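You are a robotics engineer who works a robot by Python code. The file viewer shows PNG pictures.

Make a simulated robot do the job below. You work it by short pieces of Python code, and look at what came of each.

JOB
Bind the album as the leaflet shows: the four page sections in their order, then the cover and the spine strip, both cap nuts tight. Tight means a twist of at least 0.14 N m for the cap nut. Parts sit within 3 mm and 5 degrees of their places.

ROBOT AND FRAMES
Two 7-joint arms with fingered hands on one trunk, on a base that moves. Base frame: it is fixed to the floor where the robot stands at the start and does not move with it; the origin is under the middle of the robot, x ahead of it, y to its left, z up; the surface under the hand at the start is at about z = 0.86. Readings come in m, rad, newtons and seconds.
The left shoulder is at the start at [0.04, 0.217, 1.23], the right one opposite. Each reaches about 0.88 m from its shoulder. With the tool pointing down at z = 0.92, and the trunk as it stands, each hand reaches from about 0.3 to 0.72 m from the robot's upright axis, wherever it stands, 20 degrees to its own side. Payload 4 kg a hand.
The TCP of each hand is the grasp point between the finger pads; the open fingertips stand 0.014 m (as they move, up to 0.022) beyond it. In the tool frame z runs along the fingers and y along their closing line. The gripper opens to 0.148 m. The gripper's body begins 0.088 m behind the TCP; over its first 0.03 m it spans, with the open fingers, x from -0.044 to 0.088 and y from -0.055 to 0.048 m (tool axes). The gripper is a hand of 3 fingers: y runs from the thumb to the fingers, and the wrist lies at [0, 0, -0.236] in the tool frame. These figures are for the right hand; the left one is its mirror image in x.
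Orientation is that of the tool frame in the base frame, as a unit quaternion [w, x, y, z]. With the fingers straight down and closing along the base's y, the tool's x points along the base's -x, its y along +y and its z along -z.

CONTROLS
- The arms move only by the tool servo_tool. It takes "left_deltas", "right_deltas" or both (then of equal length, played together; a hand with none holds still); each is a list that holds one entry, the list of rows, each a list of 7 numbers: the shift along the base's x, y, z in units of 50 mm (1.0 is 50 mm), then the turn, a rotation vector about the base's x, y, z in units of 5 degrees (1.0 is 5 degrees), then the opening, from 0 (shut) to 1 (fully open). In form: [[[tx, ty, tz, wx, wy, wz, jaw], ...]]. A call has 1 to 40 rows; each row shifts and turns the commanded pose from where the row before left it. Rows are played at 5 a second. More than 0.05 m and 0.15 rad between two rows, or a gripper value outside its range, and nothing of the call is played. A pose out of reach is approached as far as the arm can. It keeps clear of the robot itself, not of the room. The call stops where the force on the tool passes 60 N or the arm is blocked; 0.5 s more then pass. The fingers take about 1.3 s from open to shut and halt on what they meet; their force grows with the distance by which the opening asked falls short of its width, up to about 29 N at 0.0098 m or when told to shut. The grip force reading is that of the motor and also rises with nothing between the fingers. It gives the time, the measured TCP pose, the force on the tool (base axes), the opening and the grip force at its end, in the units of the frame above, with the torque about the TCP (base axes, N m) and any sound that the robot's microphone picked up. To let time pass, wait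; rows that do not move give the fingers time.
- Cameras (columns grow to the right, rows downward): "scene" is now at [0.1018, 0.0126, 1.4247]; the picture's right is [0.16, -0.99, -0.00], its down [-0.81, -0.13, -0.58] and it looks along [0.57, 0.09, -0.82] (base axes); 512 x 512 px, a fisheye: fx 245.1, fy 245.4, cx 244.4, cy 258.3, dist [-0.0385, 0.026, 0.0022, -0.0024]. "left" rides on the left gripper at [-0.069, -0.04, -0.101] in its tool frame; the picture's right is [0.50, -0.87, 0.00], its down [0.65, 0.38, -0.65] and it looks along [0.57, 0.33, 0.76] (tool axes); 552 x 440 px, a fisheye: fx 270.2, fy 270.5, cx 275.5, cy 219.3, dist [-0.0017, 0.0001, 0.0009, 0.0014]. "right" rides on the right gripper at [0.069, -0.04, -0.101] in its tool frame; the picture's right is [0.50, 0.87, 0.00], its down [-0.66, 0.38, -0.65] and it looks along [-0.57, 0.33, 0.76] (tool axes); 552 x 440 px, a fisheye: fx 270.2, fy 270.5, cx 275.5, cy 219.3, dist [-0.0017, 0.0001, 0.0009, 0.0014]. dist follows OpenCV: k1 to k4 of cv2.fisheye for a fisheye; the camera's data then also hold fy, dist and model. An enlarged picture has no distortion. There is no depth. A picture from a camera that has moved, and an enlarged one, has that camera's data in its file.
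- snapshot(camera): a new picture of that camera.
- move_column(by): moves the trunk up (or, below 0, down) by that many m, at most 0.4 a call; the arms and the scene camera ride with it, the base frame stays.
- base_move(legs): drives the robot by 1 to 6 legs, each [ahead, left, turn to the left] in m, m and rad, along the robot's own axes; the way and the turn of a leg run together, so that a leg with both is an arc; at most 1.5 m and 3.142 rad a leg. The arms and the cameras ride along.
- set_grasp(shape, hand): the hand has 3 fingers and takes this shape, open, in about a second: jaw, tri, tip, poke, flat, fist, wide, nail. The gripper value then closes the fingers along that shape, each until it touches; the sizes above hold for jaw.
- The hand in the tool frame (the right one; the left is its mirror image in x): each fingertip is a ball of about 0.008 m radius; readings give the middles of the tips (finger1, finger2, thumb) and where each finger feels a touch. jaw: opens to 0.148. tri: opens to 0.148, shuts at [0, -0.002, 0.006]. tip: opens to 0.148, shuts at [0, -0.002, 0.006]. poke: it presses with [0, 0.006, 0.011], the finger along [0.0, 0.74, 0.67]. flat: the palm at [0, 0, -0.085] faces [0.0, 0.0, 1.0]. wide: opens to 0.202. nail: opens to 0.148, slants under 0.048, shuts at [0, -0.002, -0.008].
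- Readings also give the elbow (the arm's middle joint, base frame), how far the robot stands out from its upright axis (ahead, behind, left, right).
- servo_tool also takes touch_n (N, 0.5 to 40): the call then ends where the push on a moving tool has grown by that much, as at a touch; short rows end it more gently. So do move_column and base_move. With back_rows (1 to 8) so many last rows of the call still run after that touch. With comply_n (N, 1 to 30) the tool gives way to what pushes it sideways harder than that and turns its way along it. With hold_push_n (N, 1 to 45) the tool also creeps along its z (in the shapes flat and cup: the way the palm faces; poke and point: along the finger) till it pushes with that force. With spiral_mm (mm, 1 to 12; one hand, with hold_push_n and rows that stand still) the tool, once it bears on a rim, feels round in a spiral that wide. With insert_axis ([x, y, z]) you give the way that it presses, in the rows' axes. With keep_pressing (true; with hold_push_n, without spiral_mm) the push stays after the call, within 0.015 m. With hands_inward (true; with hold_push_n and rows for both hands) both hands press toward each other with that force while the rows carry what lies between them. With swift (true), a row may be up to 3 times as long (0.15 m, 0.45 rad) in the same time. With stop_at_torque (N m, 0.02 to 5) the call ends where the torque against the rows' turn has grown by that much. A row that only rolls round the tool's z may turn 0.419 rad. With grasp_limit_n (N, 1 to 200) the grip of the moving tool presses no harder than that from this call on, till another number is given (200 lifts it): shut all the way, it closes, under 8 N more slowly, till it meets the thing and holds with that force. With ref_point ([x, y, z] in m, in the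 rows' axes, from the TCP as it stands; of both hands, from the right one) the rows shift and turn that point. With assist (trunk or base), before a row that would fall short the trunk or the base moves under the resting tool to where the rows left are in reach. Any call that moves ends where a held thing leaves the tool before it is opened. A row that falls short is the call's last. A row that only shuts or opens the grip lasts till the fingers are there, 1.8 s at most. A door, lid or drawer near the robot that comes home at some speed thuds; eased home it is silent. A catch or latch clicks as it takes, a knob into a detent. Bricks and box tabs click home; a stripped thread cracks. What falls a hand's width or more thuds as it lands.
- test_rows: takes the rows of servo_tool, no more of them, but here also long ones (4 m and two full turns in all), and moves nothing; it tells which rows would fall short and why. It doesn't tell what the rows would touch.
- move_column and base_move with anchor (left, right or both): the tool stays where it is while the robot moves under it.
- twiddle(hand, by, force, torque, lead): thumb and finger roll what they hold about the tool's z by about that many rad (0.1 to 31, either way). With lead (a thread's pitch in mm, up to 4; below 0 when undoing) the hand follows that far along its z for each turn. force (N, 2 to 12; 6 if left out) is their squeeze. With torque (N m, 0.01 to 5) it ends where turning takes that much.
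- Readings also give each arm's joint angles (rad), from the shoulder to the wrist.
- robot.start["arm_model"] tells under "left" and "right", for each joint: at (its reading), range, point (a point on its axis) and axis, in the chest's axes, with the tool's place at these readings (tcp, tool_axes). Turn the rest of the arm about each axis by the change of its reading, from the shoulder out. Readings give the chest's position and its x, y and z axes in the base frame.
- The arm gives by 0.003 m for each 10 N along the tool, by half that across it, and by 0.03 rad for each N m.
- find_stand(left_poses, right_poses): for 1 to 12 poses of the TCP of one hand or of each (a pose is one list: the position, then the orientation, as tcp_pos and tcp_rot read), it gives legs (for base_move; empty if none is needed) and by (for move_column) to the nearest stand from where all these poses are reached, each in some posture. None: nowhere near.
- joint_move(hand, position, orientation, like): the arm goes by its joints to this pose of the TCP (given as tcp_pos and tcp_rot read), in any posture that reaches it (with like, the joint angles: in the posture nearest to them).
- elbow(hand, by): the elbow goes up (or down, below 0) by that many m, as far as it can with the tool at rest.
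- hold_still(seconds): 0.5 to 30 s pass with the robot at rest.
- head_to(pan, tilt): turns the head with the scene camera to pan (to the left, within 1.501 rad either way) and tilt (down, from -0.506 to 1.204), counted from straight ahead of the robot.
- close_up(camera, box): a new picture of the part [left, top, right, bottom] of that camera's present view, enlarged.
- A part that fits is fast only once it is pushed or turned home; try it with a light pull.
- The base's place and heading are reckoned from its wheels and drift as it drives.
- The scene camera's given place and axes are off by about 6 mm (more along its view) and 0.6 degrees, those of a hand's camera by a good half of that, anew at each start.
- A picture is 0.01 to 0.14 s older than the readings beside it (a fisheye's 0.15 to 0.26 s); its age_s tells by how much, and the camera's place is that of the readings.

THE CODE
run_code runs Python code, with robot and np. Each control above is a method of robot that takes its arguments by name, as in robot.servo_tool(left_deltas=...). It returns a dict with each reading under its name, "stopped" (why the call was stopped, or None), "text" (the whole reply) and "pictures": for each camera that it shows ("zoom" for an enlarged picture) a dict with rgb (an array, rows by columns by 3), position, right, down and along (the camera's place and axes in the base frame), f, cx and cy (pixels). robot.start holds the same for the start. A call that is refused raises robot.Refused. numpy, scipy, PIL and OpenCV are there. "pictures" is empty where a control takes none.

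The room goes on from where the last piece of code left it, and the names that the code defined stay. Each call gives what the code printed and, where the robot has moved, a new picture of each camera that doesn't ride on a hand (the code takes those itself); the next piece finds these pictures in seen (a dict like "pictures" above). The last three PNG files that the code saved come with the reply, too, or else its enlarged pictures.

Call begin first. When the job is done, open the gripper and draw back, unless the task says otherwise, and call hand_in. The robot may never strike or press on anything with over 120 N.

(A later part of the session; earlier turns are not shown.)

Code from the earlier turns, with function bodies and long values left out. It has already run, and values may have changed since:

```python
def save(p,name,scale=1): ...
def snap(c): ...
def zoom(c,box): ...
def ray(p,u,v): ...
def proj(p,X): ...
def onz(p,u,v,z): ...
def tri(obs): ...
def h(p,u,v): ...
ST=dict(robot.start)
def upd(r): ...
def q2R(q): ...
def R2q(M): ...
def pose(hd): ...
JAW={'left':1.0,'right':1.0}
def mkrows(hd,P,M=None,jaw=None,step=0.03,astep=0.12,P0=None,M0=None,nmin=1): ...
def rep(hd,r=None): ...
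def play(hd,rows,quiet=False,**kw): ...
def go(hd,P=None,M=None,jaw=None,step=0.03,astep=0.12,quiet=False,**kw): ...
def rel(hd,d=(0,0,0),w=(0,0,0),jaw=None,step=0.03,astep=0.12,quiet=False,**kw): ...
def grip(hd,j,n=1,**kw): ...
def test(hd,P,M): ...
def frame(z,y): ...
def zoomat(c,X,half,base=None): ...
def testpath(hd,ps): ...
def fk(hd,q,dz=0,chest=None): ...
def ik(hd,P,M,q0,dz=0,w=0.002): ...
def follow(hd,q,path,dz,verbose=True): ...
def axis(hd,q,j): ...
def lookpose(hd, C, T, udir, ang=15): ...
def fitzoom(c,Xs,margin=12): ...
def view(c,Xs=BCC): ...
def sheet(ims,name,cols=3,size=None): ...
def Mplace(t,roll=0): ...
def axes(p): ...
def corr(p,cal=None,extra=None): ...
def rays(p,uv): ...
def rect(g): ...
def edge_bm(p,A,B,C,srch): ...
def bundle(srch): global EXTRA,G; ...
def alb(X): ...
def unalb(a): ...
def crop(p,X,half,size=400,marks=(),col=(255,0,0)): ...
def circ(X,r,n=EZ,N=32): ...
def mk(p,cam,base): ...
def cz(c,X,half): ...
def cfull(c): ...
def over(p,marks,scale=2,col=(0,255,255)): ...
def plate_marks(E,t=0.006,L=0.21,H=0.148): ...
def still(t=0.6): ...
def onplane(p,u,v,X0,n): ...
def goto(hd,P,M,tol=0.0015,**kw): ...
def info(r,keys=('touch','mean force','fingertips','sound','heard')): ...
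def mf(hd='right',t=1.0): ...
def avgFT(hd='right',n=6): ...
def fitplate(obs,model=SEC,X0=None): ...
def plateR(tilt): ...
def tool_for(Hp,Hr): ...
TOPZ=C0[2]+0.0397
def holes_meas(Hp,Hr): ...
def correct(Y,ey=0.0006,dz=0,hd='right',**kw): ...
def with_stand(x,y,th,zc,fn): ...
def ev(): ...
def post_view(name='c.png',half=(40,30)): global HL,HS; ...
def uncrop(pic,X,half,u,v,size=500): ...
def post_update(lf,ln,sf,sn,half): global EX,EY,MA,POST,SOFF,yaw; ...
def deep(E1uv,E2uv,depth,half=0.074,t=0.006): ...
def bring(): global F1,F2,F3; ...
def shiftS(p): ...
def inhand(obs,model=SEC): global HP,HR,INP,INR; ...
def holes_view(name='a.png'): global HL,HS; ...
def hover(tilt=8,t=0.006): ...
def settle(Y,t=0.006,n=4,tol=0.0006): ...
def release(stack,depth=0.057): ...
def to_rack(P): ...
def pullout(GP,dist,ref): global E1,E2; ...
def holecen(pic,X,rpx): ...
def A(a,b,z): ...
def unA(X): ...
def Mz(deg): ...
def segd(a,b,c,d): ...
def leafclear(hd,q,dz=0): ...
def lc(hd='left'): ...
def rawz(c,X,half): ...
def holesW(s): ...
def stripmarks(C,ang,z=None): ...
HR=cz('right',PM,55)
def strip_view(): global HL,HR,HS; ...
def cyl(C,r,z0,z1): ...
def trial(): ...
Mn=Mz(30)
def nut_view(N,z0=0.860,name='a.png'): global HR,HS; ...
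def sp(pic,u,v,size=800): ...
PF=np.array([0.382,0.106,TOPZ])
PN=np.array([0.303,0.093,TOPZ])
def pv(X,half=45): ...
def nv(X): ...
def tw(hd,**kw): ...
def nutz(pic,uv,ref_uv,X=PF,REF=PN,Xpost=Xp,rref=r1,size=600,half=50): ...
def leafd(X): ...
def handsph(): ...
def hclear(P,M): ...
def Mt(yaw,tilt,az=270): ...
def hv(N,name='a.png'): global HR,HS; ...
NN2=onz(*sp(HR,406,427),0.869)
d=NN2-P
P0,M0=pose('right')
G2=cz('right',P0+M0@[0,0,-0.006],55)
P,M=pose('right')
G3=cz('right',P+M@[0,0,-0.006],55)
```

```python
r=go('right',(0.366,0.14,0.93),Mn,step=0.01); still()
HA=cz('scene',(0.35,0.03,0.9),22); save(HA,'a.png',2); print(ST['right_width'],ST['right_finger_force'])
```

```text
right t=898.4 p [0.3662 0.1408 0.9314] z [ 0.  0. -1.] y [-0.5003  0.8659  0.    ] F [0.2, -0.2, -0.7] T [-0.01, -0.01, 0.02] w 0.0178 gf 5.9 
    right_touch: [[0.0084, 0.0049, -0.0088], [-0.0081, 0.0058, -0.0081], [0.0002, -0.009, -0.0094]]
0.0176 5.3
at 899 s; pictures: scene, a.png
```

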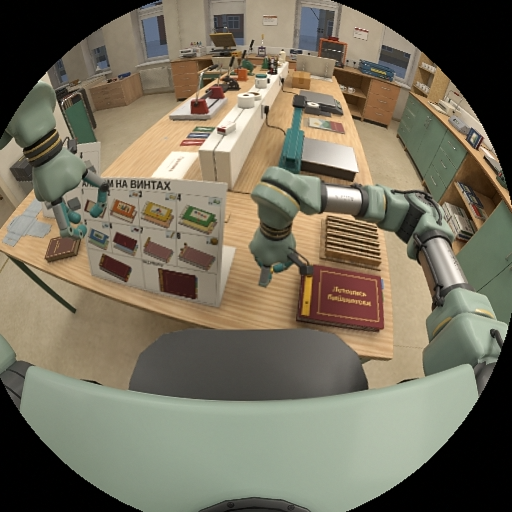

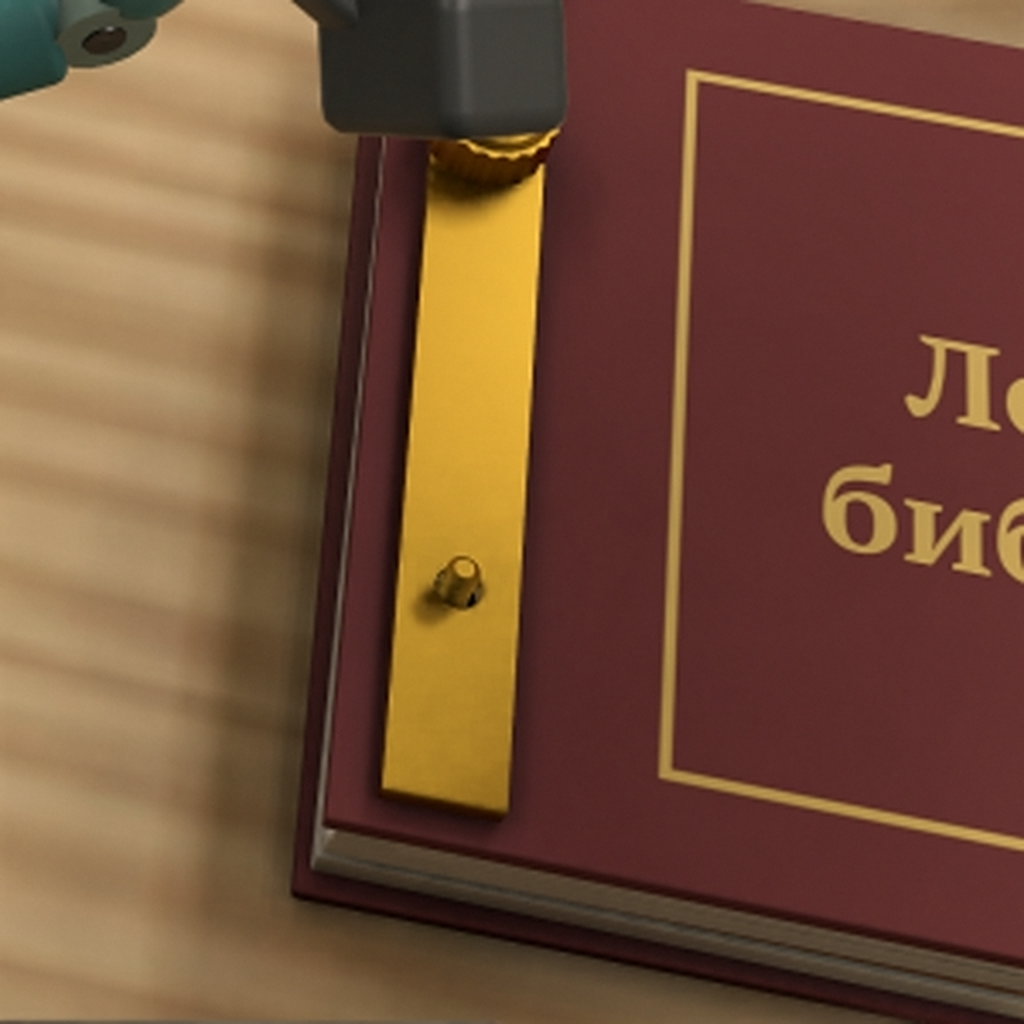

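```python
PF0,PN0=PF.copy(),PN.copy()
PN=onz(*h(HA,465,567),TOPZ); print(PN,PN-PN0)
testpath('right',[(np.r_[PN[:2],0.925],Mz(38.8)),(np.r_[PN[:2],0.925],Mz(158.8)),(np.r_[PN[:2],0.895],Mz(158.8))])
r=go('right',np.r_[PN[:2],0.93],Mz(38.8),step=0.015,astep=0.08); r=rel('right',(0,0,-0.005)); lc('right')
NB=-0.001
V=[]
def pv(X,half=50):
    still(); P,M=pose('right'); p=cz('right',X+[0,0,0.012],half); V.append((p,P,M)); print(P,ST['right_finger_force'])
    return over(p,[X]+cyl(np.r_[P[:2],0],0.0097,P[2]-NB,P[2]-NB+0.009))
ims=[pv(PN)]
r=go('right',np.r_[PN[:2],0.925],Mz(128.8),step=0.02,astep=0.15); lc('right'); ims.append(pv(PN))
r=go('right',np.r_[PN[:2],0.925],Mz(68.8),step=0.02,astep=0.15); lc('right'); ims.append(pv(PN))
HS=cz('scene',PN,12); ims.append(over(HS,[PN]))
sheet(ims,'a.png',2,800)
```

```text
[0.334  0.033  0.9029] [ 0.031 -0.06   0.   ]
8 every row is in reach
right fingertips at the last pose, as now bent (base frame): [[0.344, 0.02, 0.903], [0.319, 0.029, 0.903], [0.339, 0.046, 0.903]]
right t=901.2 p [0.3323 0.0319 0.928 ] z [-0.0044  0.0006 -1.    ] y [-0.6265  0.7794  0.0032] F [-0.7, 0.3, 0.1] T [0.0, -0.01, -0.03] w 0.0176 gf 4.9 
    right_touch: [[0.0083, 0.0051, -0.0089], [-0.0087, 0.0046, -0.009], [-0.0007, -0.009, -0.0091]]
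right t=901.8 p [0.3336 0.0317 0.9234] z [-0.0044  0.0006 -1.    ] y [-0.6265  0.7794  0.0032] F [-0.1, -0.5, -0.5] T [0.0, 0.02, 0.01] w 0.0176 gf 5.2 
    right_touch: [[0.0083, 0.0049, -0.0089], [-0.0082, 0.0051, -0.0088], [0.0008, -0.0094, -0.0087]]
  clear upper/fore/hand [0.474, 0.244, 0.212] elbow [0.4206, -0.2344, 1.1543] [1.302, 0.674, -1.525, 2.346, -2.464, 1.991, 2.239]
[0.3336 0.0317 0.9234] 5.1
right t=905.1 p [0.3321 0.0317 0.926 ] z [-0.0036  0.0017 -1.    ] y [-0.7763 -0.6303  0.0017] F [0.4, 0.3, 0.4] T [-0.02, -0.02, 0.0] w 0.0171 gf 4.9 
    right_touch: [[0.0075, 0.0042, -0.0092], [-0.0075, 0.0038, -0.0085], [-0.0004, -0.01, -0.0089]]
  clear upper/fore/hand [0.474, 0.243, 0.211] elbow [0.4314, -0.2257, 1.2209] [1.557, 0.649, -1.836, 2.346, -2.271, 1.653, 0.878]
[0.3323 0.0317 0.9264] 5.4
right t=907.7 p [0.3338 0.0362 0.924 ] z [ 0.0039 -0.0022 -1.    ] y [-0.933   0.3599 -0.0044] F [-0.1, 0.1, -0.5] T [-0.02, 0.0, 0.02] w 0.0163 gf 3.6 
    right_touch: [[0.0076, 0.005, -0.0075], [-0.0076, 0.0041, -0.009], [0.0005, -0.0087, -0.0083]]
  clear upper/fore/hand [0.473, 0.241, 0.209] elbow [0.428, -0.23, 1.1775] [1.391, 0.663, -1.635, 2.34, -2.4, 1.876, 1.796]
[0.3339 0.0359 0.9236] 3.9
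at 908 s; pictures: scene, a.png
```

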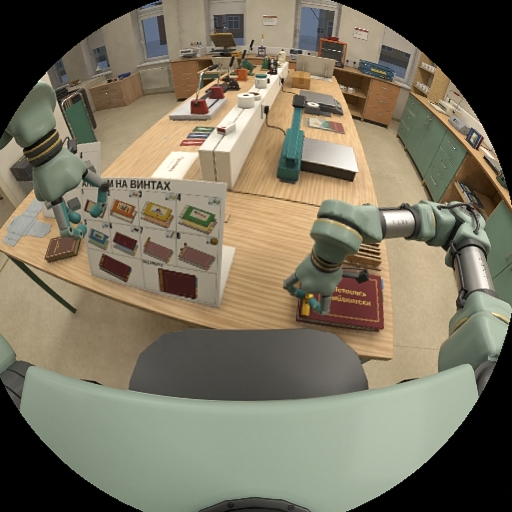

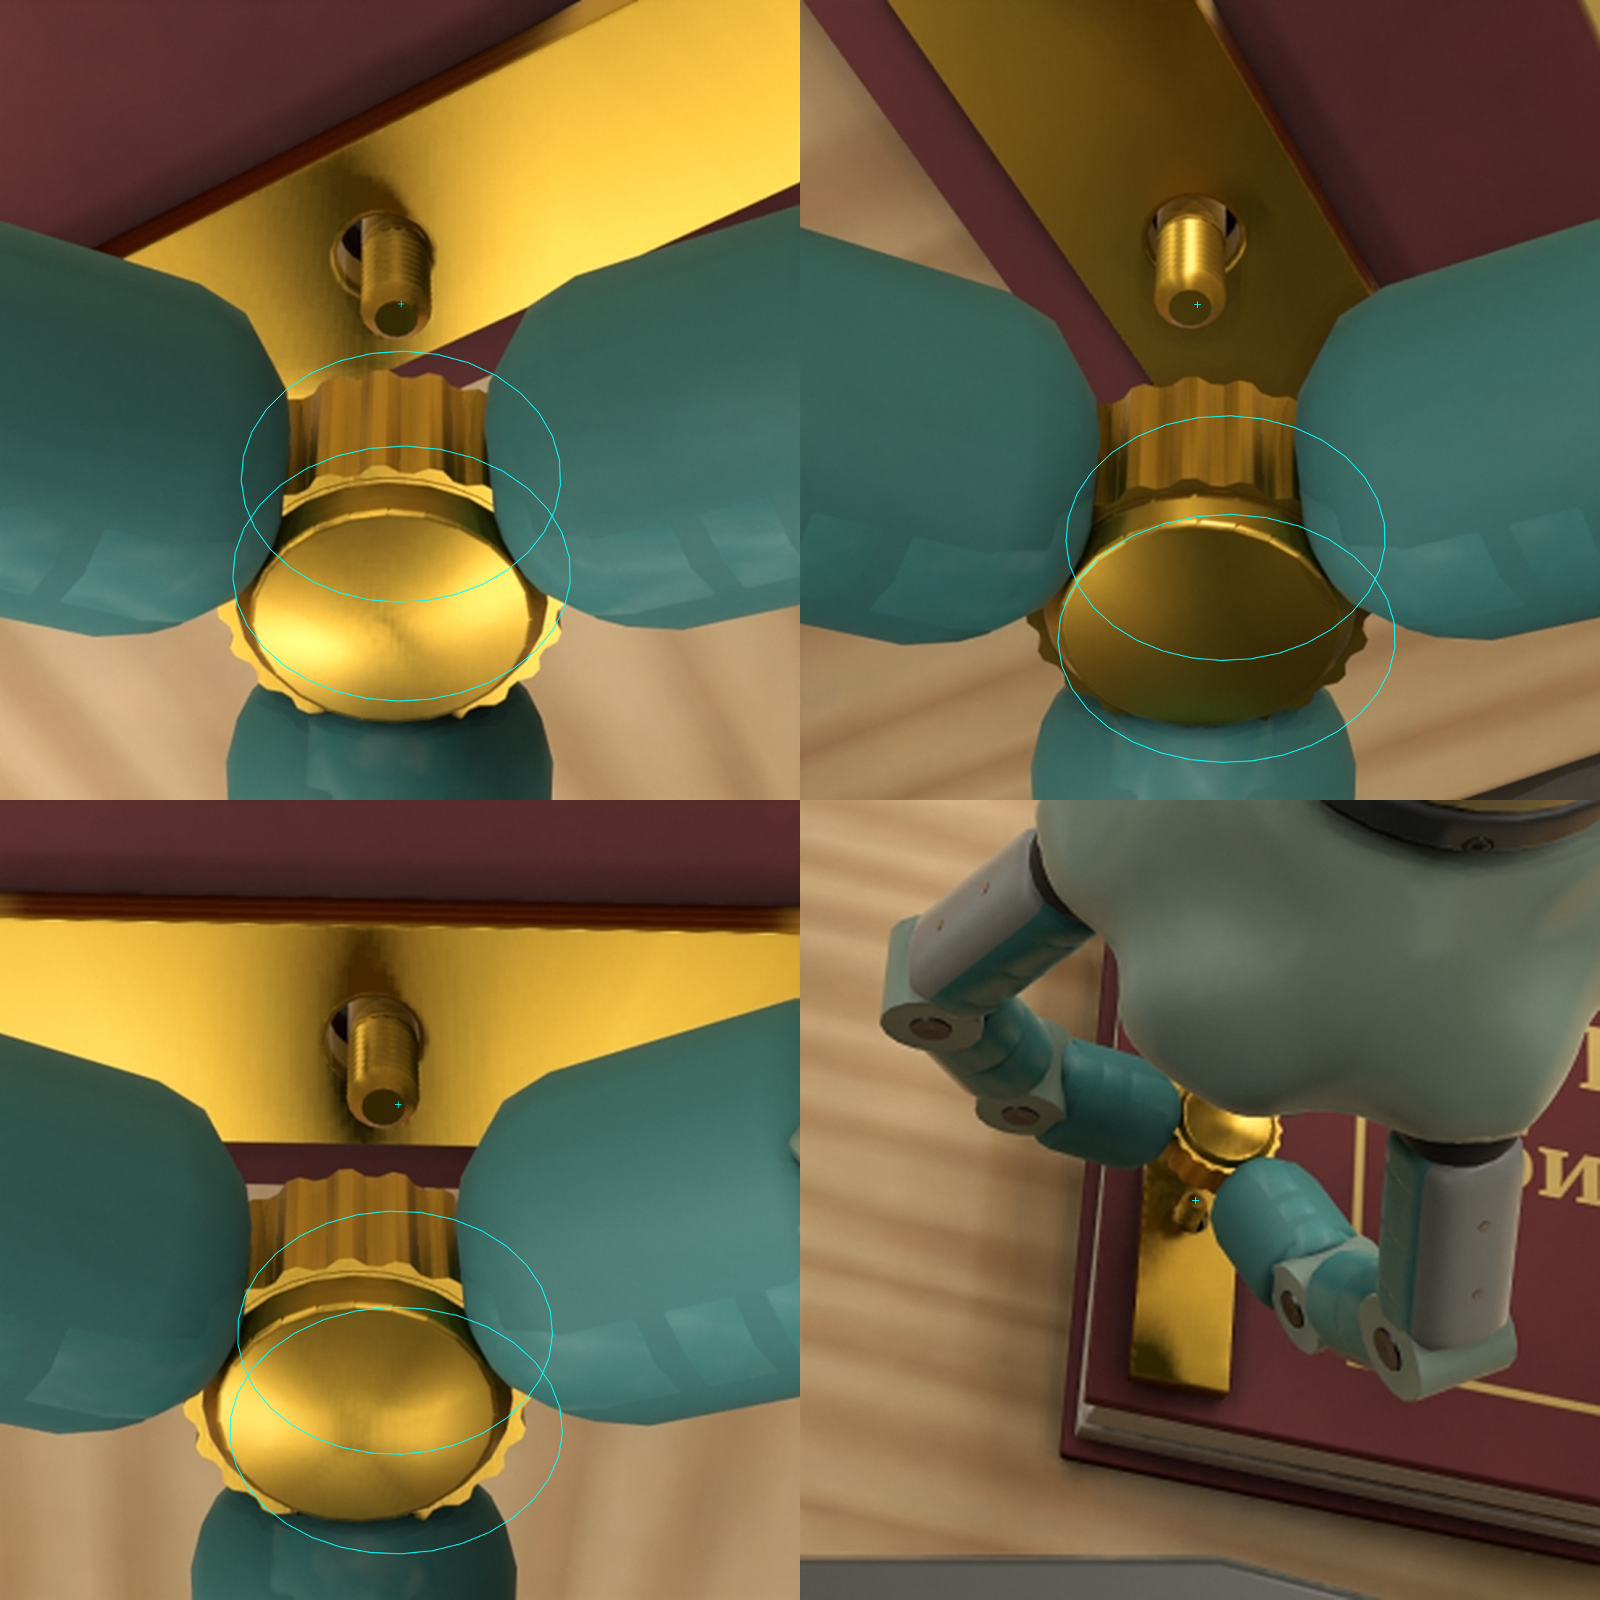

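```python
obs=[((396,317),(390.5,596)),((389,308),(397,604)),((381,306),(355,589))]
for dz in (-0.001,0,0.001):
    for (p,P,M),(a,b) in zip(V,obs):
        zc=p['position'][2]
        Xq=onz(*sp(p,*a),TOPZ+dz+(zc-P[2]-0.101)); Xn=onz(*sp(p,*b),zc-0.101-NB+0.009)
        print(dz,np.round((Xq-Xn)[:2]*1e3,2),np.round((P+Xq-Xn)[:2],4),round(zc-P[2],4),np.round(M.T@(Xn-P)*1e3,1))
save(crop(HS,PN+[0,0,0.012],90,900),'a.png')
```

```text
-0.001 [0.23 1.73] [0.3338 0.0334] 0.1004 [-1.8  0.4 -9.5]
-0.001 [-1.89  1.48] [0.3304 0.0332] 0.0979 [-0.5 -1.7 -6.9]
-0.001 [-1.76  1.08] [0.3321 0.037 ] 0.1 [ 1.3 -3.5 -9. ]
0 [-0.01  1.11] [0.3336 0.0328] 0.1004 [-1.8  0.4 -9.5]
0 [-1.28  1.23] [0.331  0.0329] 0.0979 [-0.5 -1.7 -6.9]
0 [-1.65  0.43] [0.3322 0.0363] 0.1 [ 1.3 -3.5 -9. ]
0.001 [-0.25  0.48] [0.3333 0.0322] 0.1004 [-1.8  0.4 -9.5]
0.001 [-0.66  0.98] [0.3316 0.0327] 0.0979 [-0.5 -1.7 -6.9]
0.001 [-1.55 -0.22] [0.3324 0.0357] 0.1 [ 1.3 -3.5 -9. ]
at 908 s; pictures: a.png
```

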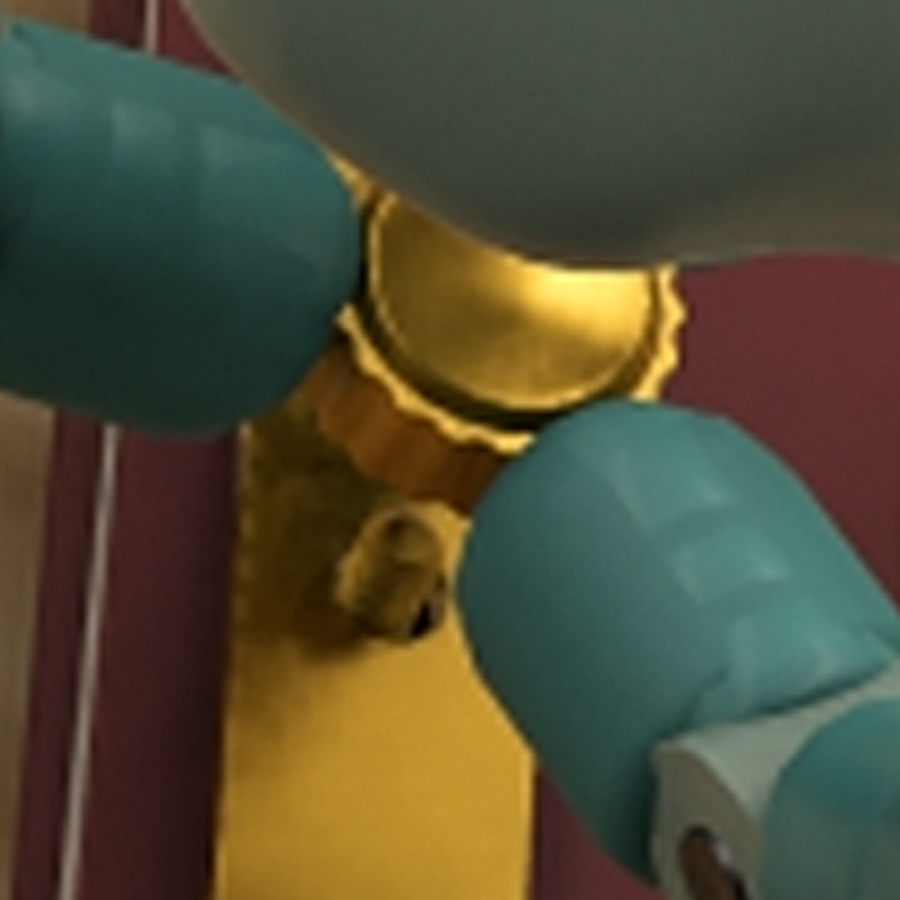

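```python
Cc=PN+[0,0,0.012]
Xq=onz(*uncrop(HS,Cc,90,407,538,900),TOPZ)
for zz in (0.9345,0.936,0.9375): print(zz,(Xq-onz(*uncrop(HS,Cc,90,513,284,900),zz))*1e3)
```

```text
0.9345 [ -0.6988  -0.8174 -31.5586]
0.936 [  0.146   -0.9857 -33.0586]
0.9375 [  0.9908  -1.154  -34.5586]
at 908 s; pictures: none, as the robot has not moved
```

```python
r=rel('right',(-0.0015,-0.0009,-0.004),step=0.002)
V=[]; im1=pv(PN); HS=cz('scene',PN,12)
r=rel('right',(0,0,-0.013),step=0.003,touch_n=2); still(); print(pose('right')[0])
sheet([im1,crop(HS,PN+[0,0,0.012],90,800)],'a.png',2,800)
```

```text
right t=909.3 p [0.3342 0.0329 0.9195] z [ 0.0039 -0.0022 -1.    ] y [-0.9334  0.3589 -0.0044] F [0.0, 0.6, 0.9] T [0.0, -0.03, -0.01] w 0.0165 gf 3.9 
    right_touch: [[0.0074, 0.0044, -0.0077], [-0.0082, 0.0037, -0.0076], [0.0, -0.0081, -0.0078]]
[0.3343 0.0329 0.9195] 5.1
right t=911.5 p [0.3334 0.0334 0.9061] z [ 0.0039 -0.0022 -1.    ] y [-0.9334  0.3589 -0.0044] F [0.3, 0.0, -1.7] T [-0.01, 0.0, 0.0] w 0.0171 gf 4.7 
    right_touch: [[0.0081, 0.0047, -0.0095], [-0.0097, 0.0042, -0.0088], [0.0002, -0.0091, -0.009]]
[0.3332 0.0334 0.9062]
at 912 s; pictures: scene, a.png
```

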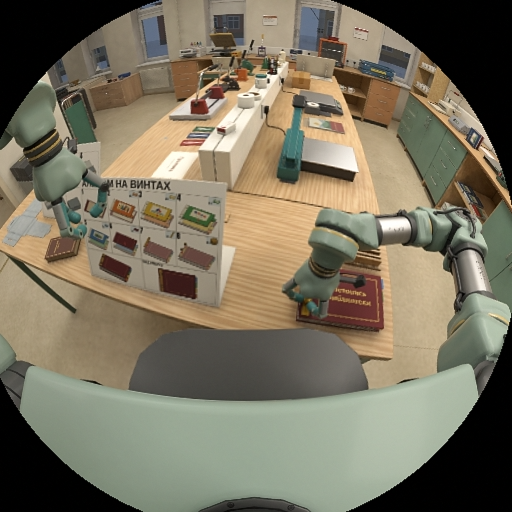

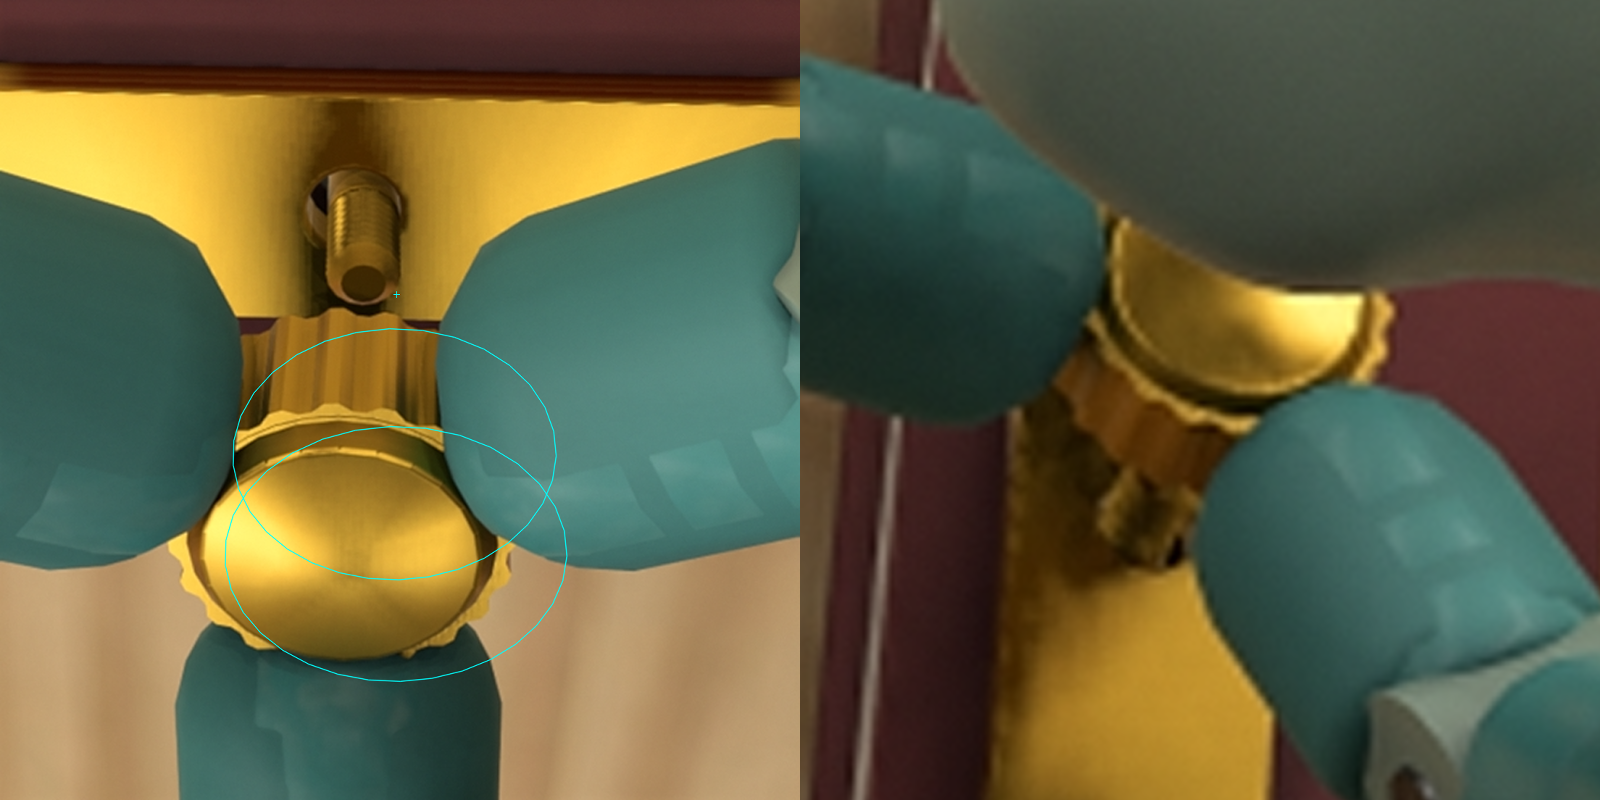

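```python
im2=pv(PN-[0,0,0.008]); HS2=cz('scene',PN,12)
sheet([im2,crop(HS2,PN+[0,0,0.012],90,800)],'a.png',2,800)
```

```text
[0.3332 0.0334 0.9062] 5.2
at 913 s; pictures: scene, a.png
```

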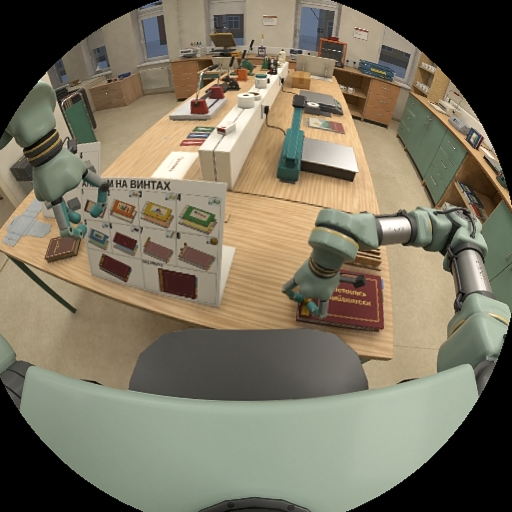

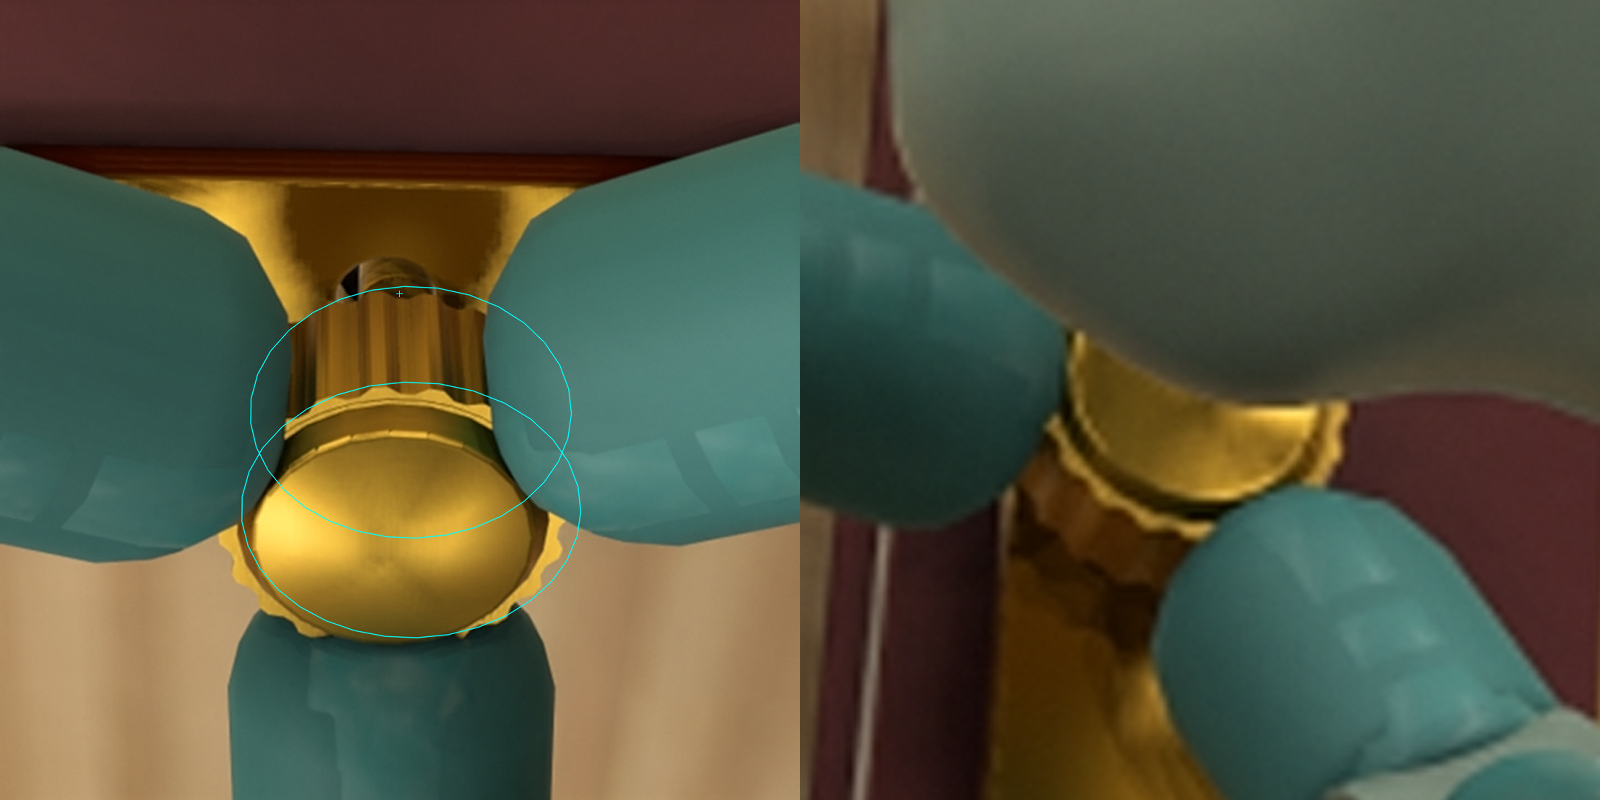

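```python
r=rel('right',(0,0,-0.011),step=0.001,touch_n=2); mf('right')
def nv(X,zt=-0.002):
    still(); P,M=pose('right'); print(P)
    sheet([cz('right',P+M@[0,0,zt],70),cz('scene',X,14)],'a.png',2,800)
nv(PN)
```

```text
right t=915.2 p [0.3333 0.0328 0.8973] z [ 0.0039 -0.0022 -1.    ] y [-0.9334  0.3589 -0.0044] F [-1.0, -2.0, -1.0] T [-0.01, 0.0, 0.0] w 0.0167 gf 5.0 STOP:stopped in row 10 (right hand): the force on the tool changed by as much as was asked; the commanded pose now lies on the row's line, as far along as the tool got
    right_touch: [[0.0077, 0.004, -0.0099], [-0.0083, 0.0045, -0.0092], [-0.0001, -0.0092, -0.0089]]
right meanF [0.38, -1.34, -1.42] T [0.02, -0.03, 0.03] tips [[0.0141, 0.0073, -0.0098], [-0.014, 0.0077, -0.0087], [0.0004, -0.0158, -0.0089]] touch [[0.0083, 0.0043, -0.0093], [-0.0083, 0.0036, -0.0096], [0.0001, -0.0096, -0.0087]] w 0.0167 gf 4.9
[0.3333 0.0329 0.8974]
at 917 s; pictures: scene, a.png
```

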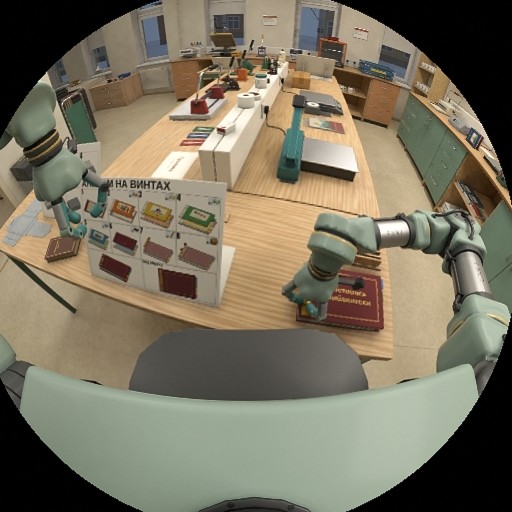

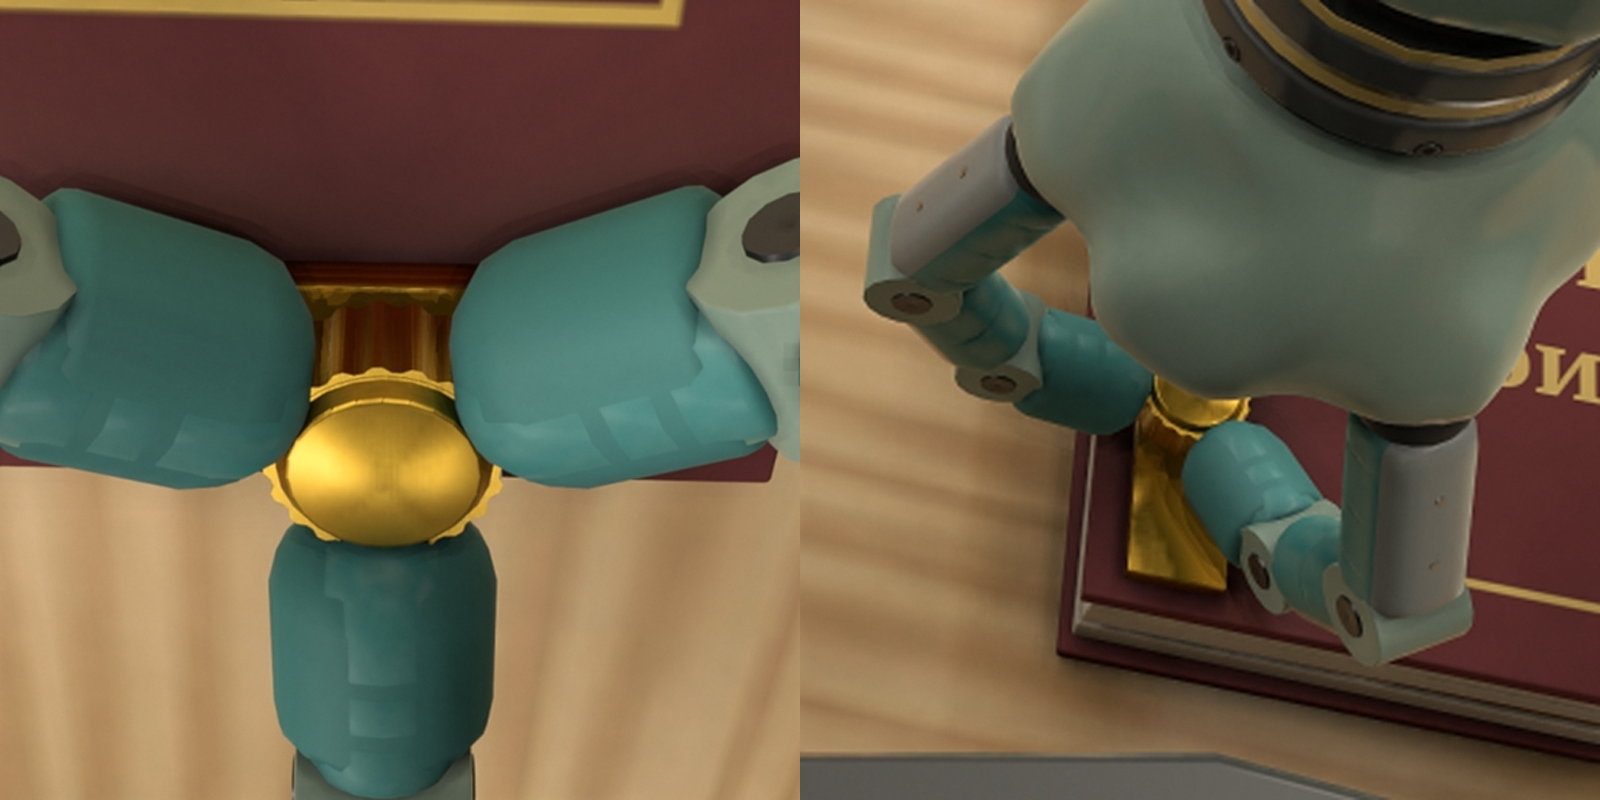

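```python
def yawof(hd):
    M=pose(hd)[1]; return np.degrees(np.arctan2(-M[0,1],M[1,1]))
def roll(hd,deg,per=15,**kw):
    n=int(np.ceil(abs(deg)/per)); return play(hd,[[0,0,0,0,0,deg/n/5,float(JAW[hd])]]*n,quiet=True,**kw)
def st(hd,tag='',t=0.6):
    r=upd(robot.hold_still(seconds=t)); P=pose(hd)[0]; tc=r.get(hd+'_touch')
    print(tag,'p',P.round(4),'yaw %.1f'%yawof(hd),'F',ST[hd+'_mean force'],'Tz',ST[hd+'_wrist_torque'][2],'w',ST[hd+'_width'],'gf',ST[hd+'_finger_force'],'touch',None if tc is None else [None if c is None else (round(float(np.hypot(c[0],c[1]))*1e3,1),round(c[2]*1e3,1)) for c in tc],'j7',ST[hd+'_joint angles'][6], [l for l in r['text'].split('\n') if 'sound' in l or 'heard' in l] or '')
    return r
r=rel('right',(0,-0.0005,0)); st('right','start')
r=roll('right',-50,per=8,stop_at_torque=0.08); info(r,('sound','heard','click')); st('right','turned')
r=grip('right',0.19,n=1,quiet=True); st('right','open')
nv(PN)
```

```text
right t=917.1 p [0.3334 0.0328 0.8973] z [ 0.0039 -0.0022 -1.    ] y [-0.9334  0.3589 -0.0044] F [0.7, -1.0, -1.8] T [0.02, -0.02, 0.01] w 0.0167 gf 5.2 
    right_touch: [[0.0079, 0.0045, -0.0092], [-0.0079, 0.004, -0.0088], [-0.0001, -0.0095, -0.0088]]
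start p [0.3334 0.0326 0.8972] yaw 69.0 F [-0.15, 0.36, -0.7] Tz 0.03 w 0.0167 gf 5.2 touch [(9.3, -8.3), (9.6, -9.3), (9.4, -9.4)] j7 1.799 
turned p [0.3337 0.0323 0.8974] yaw 19.0 F [-0.83, 1.09, -1.13] Tz 0.01 w 0.0175 gf 3.5 touch [(9.5, -8.5), (9.7, -8.7), (9.3, -9.2)] j7 2.52 
open p [0.3346 0.0322 0.8986] yaw 19.0 F [0.09, 0.13, 0.11] Tz -0.02 w 0.0275 gf 0.0 touch None j7 2.52 
[0.3346 0.0322 0.8986]
at 922 s; pictures: scene, a.png
```

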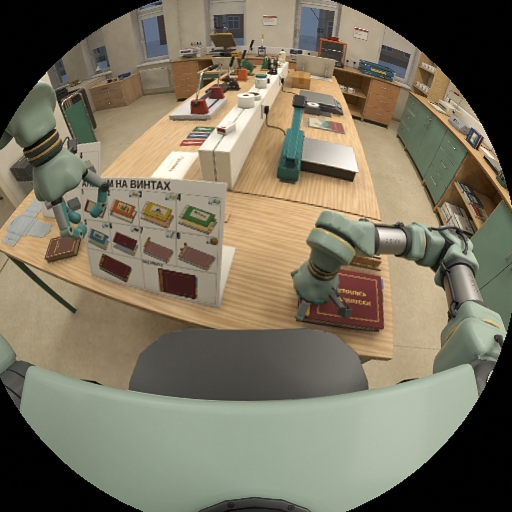

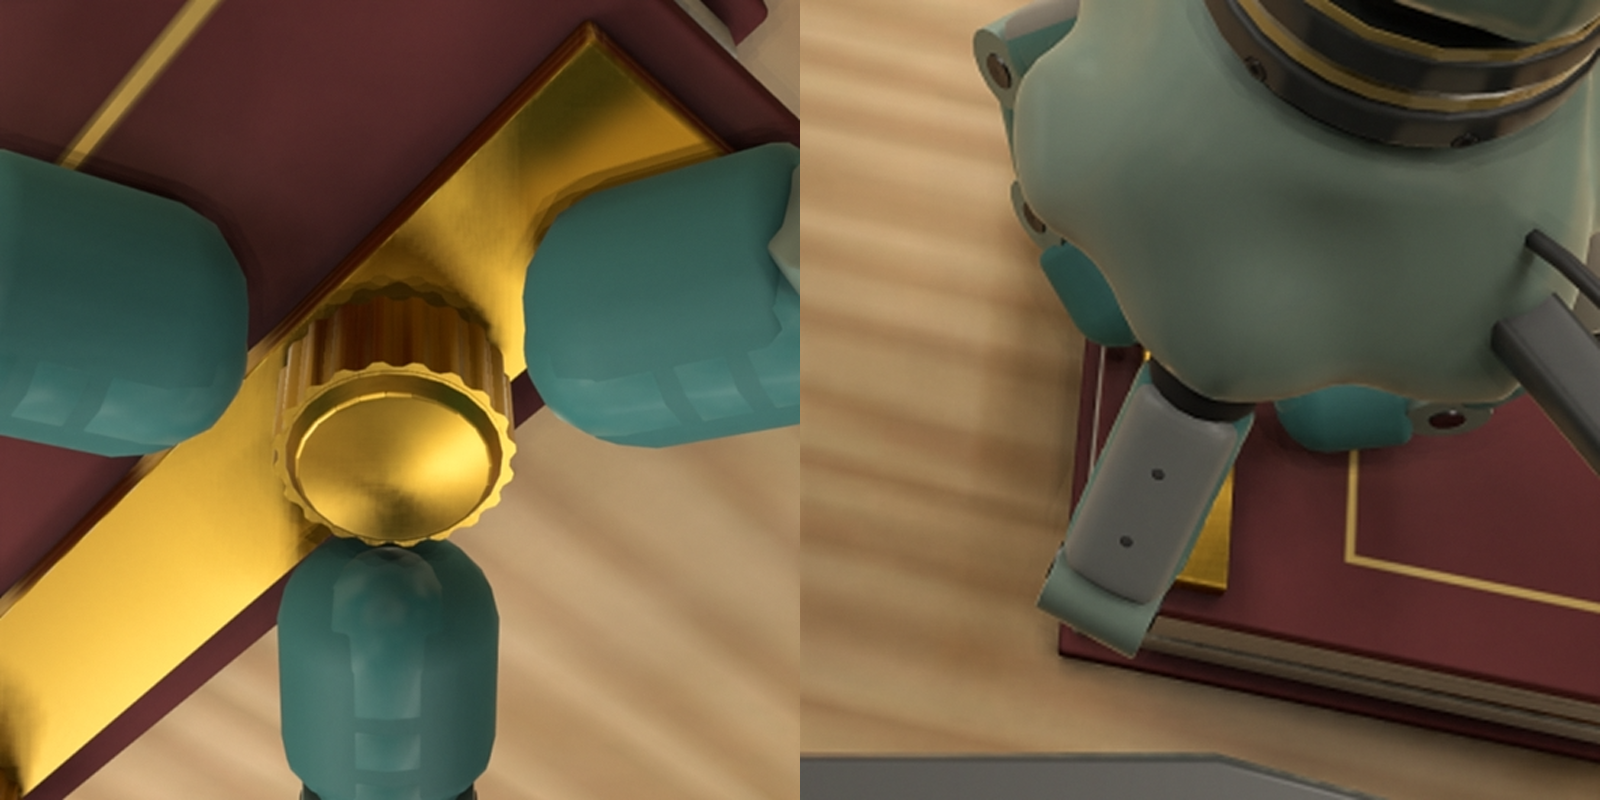

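```python
def stroke(hd,A=170,dz=0,lift=0.0,lim=5,tq=0.07,jo=0.2,jc=0.08,per=12):
    if JAW[hd]<jo-1e-6: grip(hd,jo,n=1,quiet=True)
    if lift: rel(hd,(0,0,lift),quiet=True)
    r=roll(hd,A,per=20)
    if r['stopped']: return r
    if lift or dz: r=rel(hd,(0,0,dz-lift),step=0.002,quiet=True)
    st(hd,' open ')
    r=grip(hd,jc,n=1,quiet=True,grasp_limit_n=lim); st(hd,' shut ')
    r=roll(hd,-A,per=per,stop_at_torque=tq); info(r,('sound','heard','click')); st(hd,' turn ')
    return r
for k in range(2):
    r=stroke('right',dz=-0.0012 if k==0 else -0.0004)
    if r['stopped']: break
grip('right',0.2,n=1,quiet=True); nv(PN)
```

```text
open  p [0.3345 0.0337 0.8981] yaw -171.3 F [-0.09, -0.03, -0.58] Tz 0.01 w 0.0292 gf 0.2 touch None j7 -0.017 
 shut  p [0.3344 0.0337 0.8979] yaw -171.3 F [-0.33, -0.11, -0.08] Tz -0.04 w 0.017 gf 4.1 touch [(9.8, -9.3), (10.3, -9.0), (10.0, -8.1)] j7 -0.017 
 turn  p [0.334  0.0336 0.8977] yaw 19.0 F [-0.38, 1.31, -0.05] Tz 0.02 w 0.0166 gf 5.0 touch [(9.3, -8.9), (8.9, -9.1), (8.9, -7.6)] j7 2.532 
 open  p [0.3335 0.0324 0.8957] yaw -171.1 F [0.03, 0.05, 0.13] Tz 0.0 w 0.0301 gf 0.0 touch None j7 -0.012 
 shut  p [0.3335 0.0326 0.8957] yaw -171.1 F [-0.18, 0.39, 0.12] Tz 0.02 w 0.0161 gf 5.1 touch [(9.7, -7.3), (9.7, -9.0), (9.8, -7.9)] j7 -0.012 
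 turn  p [0.3331 0.0323 0.8957] yaw 19.0 F [-0.07, -0.29, -0.08] Tz 0.03 w 0.0162 gf 5.3 touch [(9.7, -7.9), (10.6, -9.3), (9.1, -8.7)] j7 2.527 
[0.3333 0.0318 0.8958]
at 945 s; pictures: scene, a.png
```

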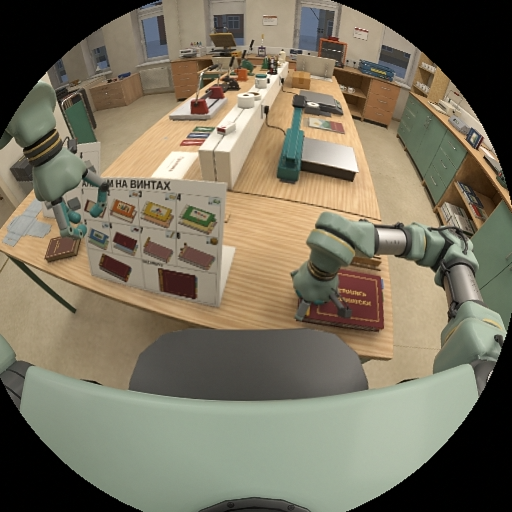

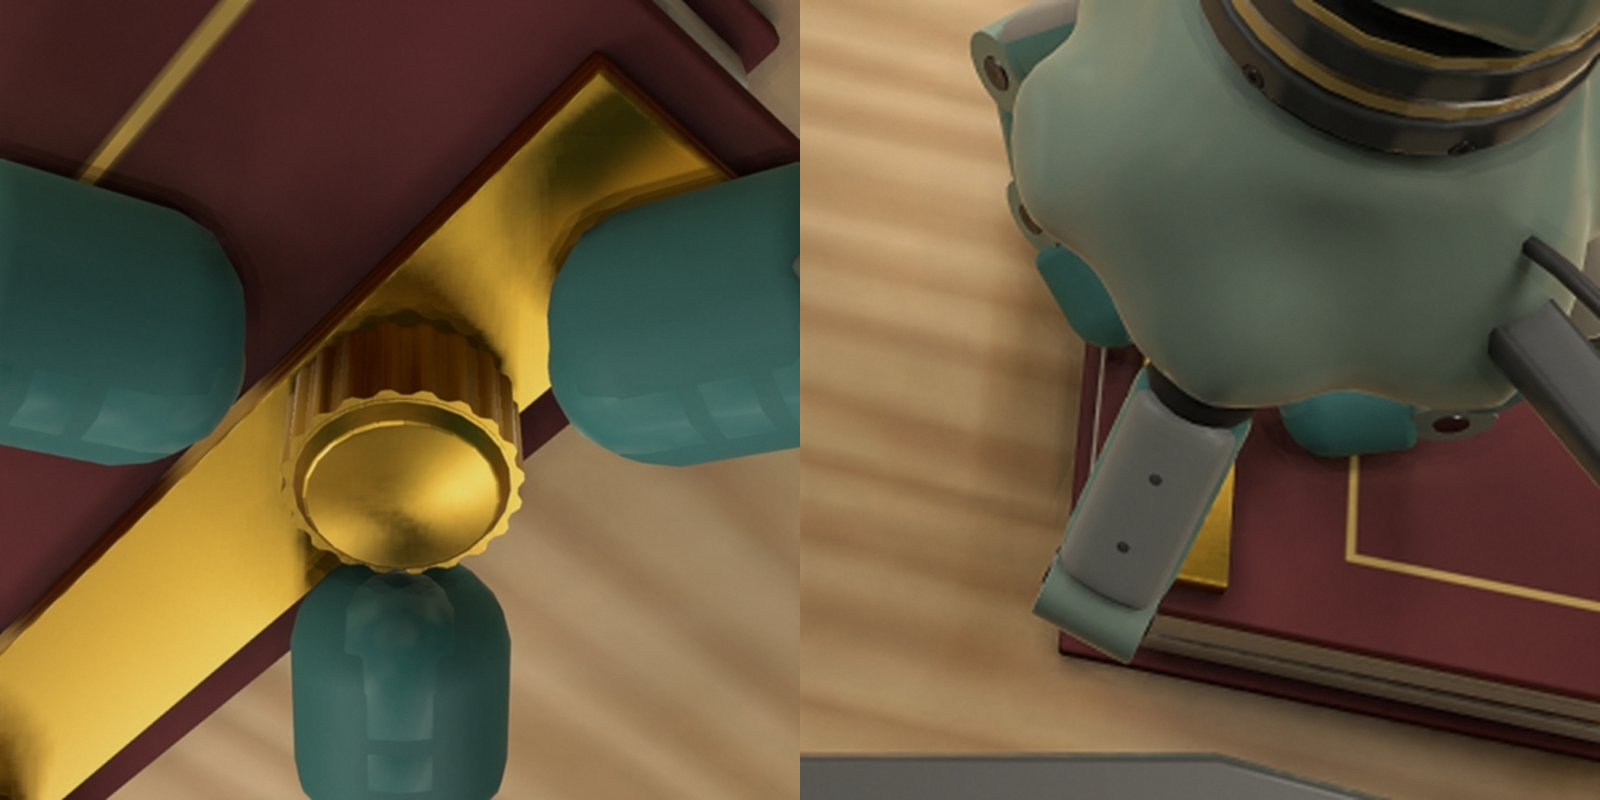

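```python
def run(hd,n,**kw):
    for k in range(n):
        r=stroke(hd,**kw)
        F=np.array(ST[hd+'_mean force'])
        if r['stopped'] or np.linalg.norm(F)>2.8: print('END',k,r['stopped'],F); break
    return r
r=run('right',4,lift=0.0015)
if not r['stopped']: grip('right',0.2,n=1,quiet=True)
nv(PN)
```

```text
open  p [0.334  0.0331 0.8968] yaw -171.2 F [0.18, 0.26, -0.06] Tz 0.0 w 0.0288 gf 0.1 touch None j7 -0.026 
 shut  p [0.334  0.033  0.8965] yaw -171.2 F [-0.33, -0.17, 0.05] Tz 0.06 w 0.0176 gf 4.9 touch [(9.3, -8.6), (10.6, -9.4), (11.0, -9.2)] j7 -0.026 
 turn  p [0.3329 0.0332 0.8968] yaw 19.0 F [-0.51, 0.67, -0.31] Tz 0.02 w 0.0175 gf 5.0 touch [(9.8, -8.1), (9.4, -9.2), (8.6, -9.7)] j7 2.515 
 open  p [0.333  0.0324 0.8961] yaw -171.4 F [0.49, -0.12, 0.28] Tz 0.01 w 0.0288 gf 0.1 touch None j7 -0.028 
 shut  p [0.3338 0.0327 0.8969] yaw -171.4 F [-0.26, 0.35, -0.28] Tz 0.01 w 0.0162 gf 5.3 touch [(10.0, -8.5), (9.4, -9.4), (9.8, -8.5)] j7 -0.03 
 turn  p [0.3334 0.0325 0.8969] yaw 18.9 F [-0.73, 0.82, 0.23] Tz 0.01 w 0.0154 gf 4.7 touch [(9.6, -8.7), (9.4, -9.1), (9.4, -8.4)] j7 2.531 
 open  p [0.334  0.0326 0.898 ] yaw -170.9 F [0.11, -0.11, -0.22] Tz 0.0 w 0.028 gf 0.0 touch None j7 -0.031 
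 shut  p [0.3341 0.0326 0.8981] yaw -170.9 F [0.6, -0.01, -0.01] Tz 0.02 w 0.0171 gf 3.6 touch [(9.3, -9.4), (8.6, -8.7), (10.7, -8.2)] j7 -0.031 
 turn  p [0.3338 0.0327 0.8978] yaw 19.2 F [-0.47, -0.68, 0.01] Tz 0.03 w 0.0167 gf 3.7 touch [(10.3, -8.7), (9.9, -8.5), (10.4, -7.9)] j7 2.529 
 open  p [0.3335 0.0332 0.8973] yaw -171.2 F [0.12, -0.33, -0.05] Tz -0.01 w 0.0292 gf 0.1 touch None j7 -0.028 
 shut  p [0.3337 0.033  0.8973] yaw -171.2 F [0.4, -0.69, 0.17] Tz -0.04 w 0.0162 gf 4.8 touch [(9.8, -8.3), (9.7, -8.8), (10.2, -7.6)] j7 -0.028 
 turn  p [0.3339 0.0329 0.8966] yaw 19.2 F [-0.36, 1.47, -0.23] Tz 0.0 w 0.0161 gf 5.2 touch [(8.8, -7.7), (9.2, -9.4), (10.5, -9.2)] j7 2.519 
[0.3341 0.0324 0.8967]
at 990 s; pictures: scene, a.png
```

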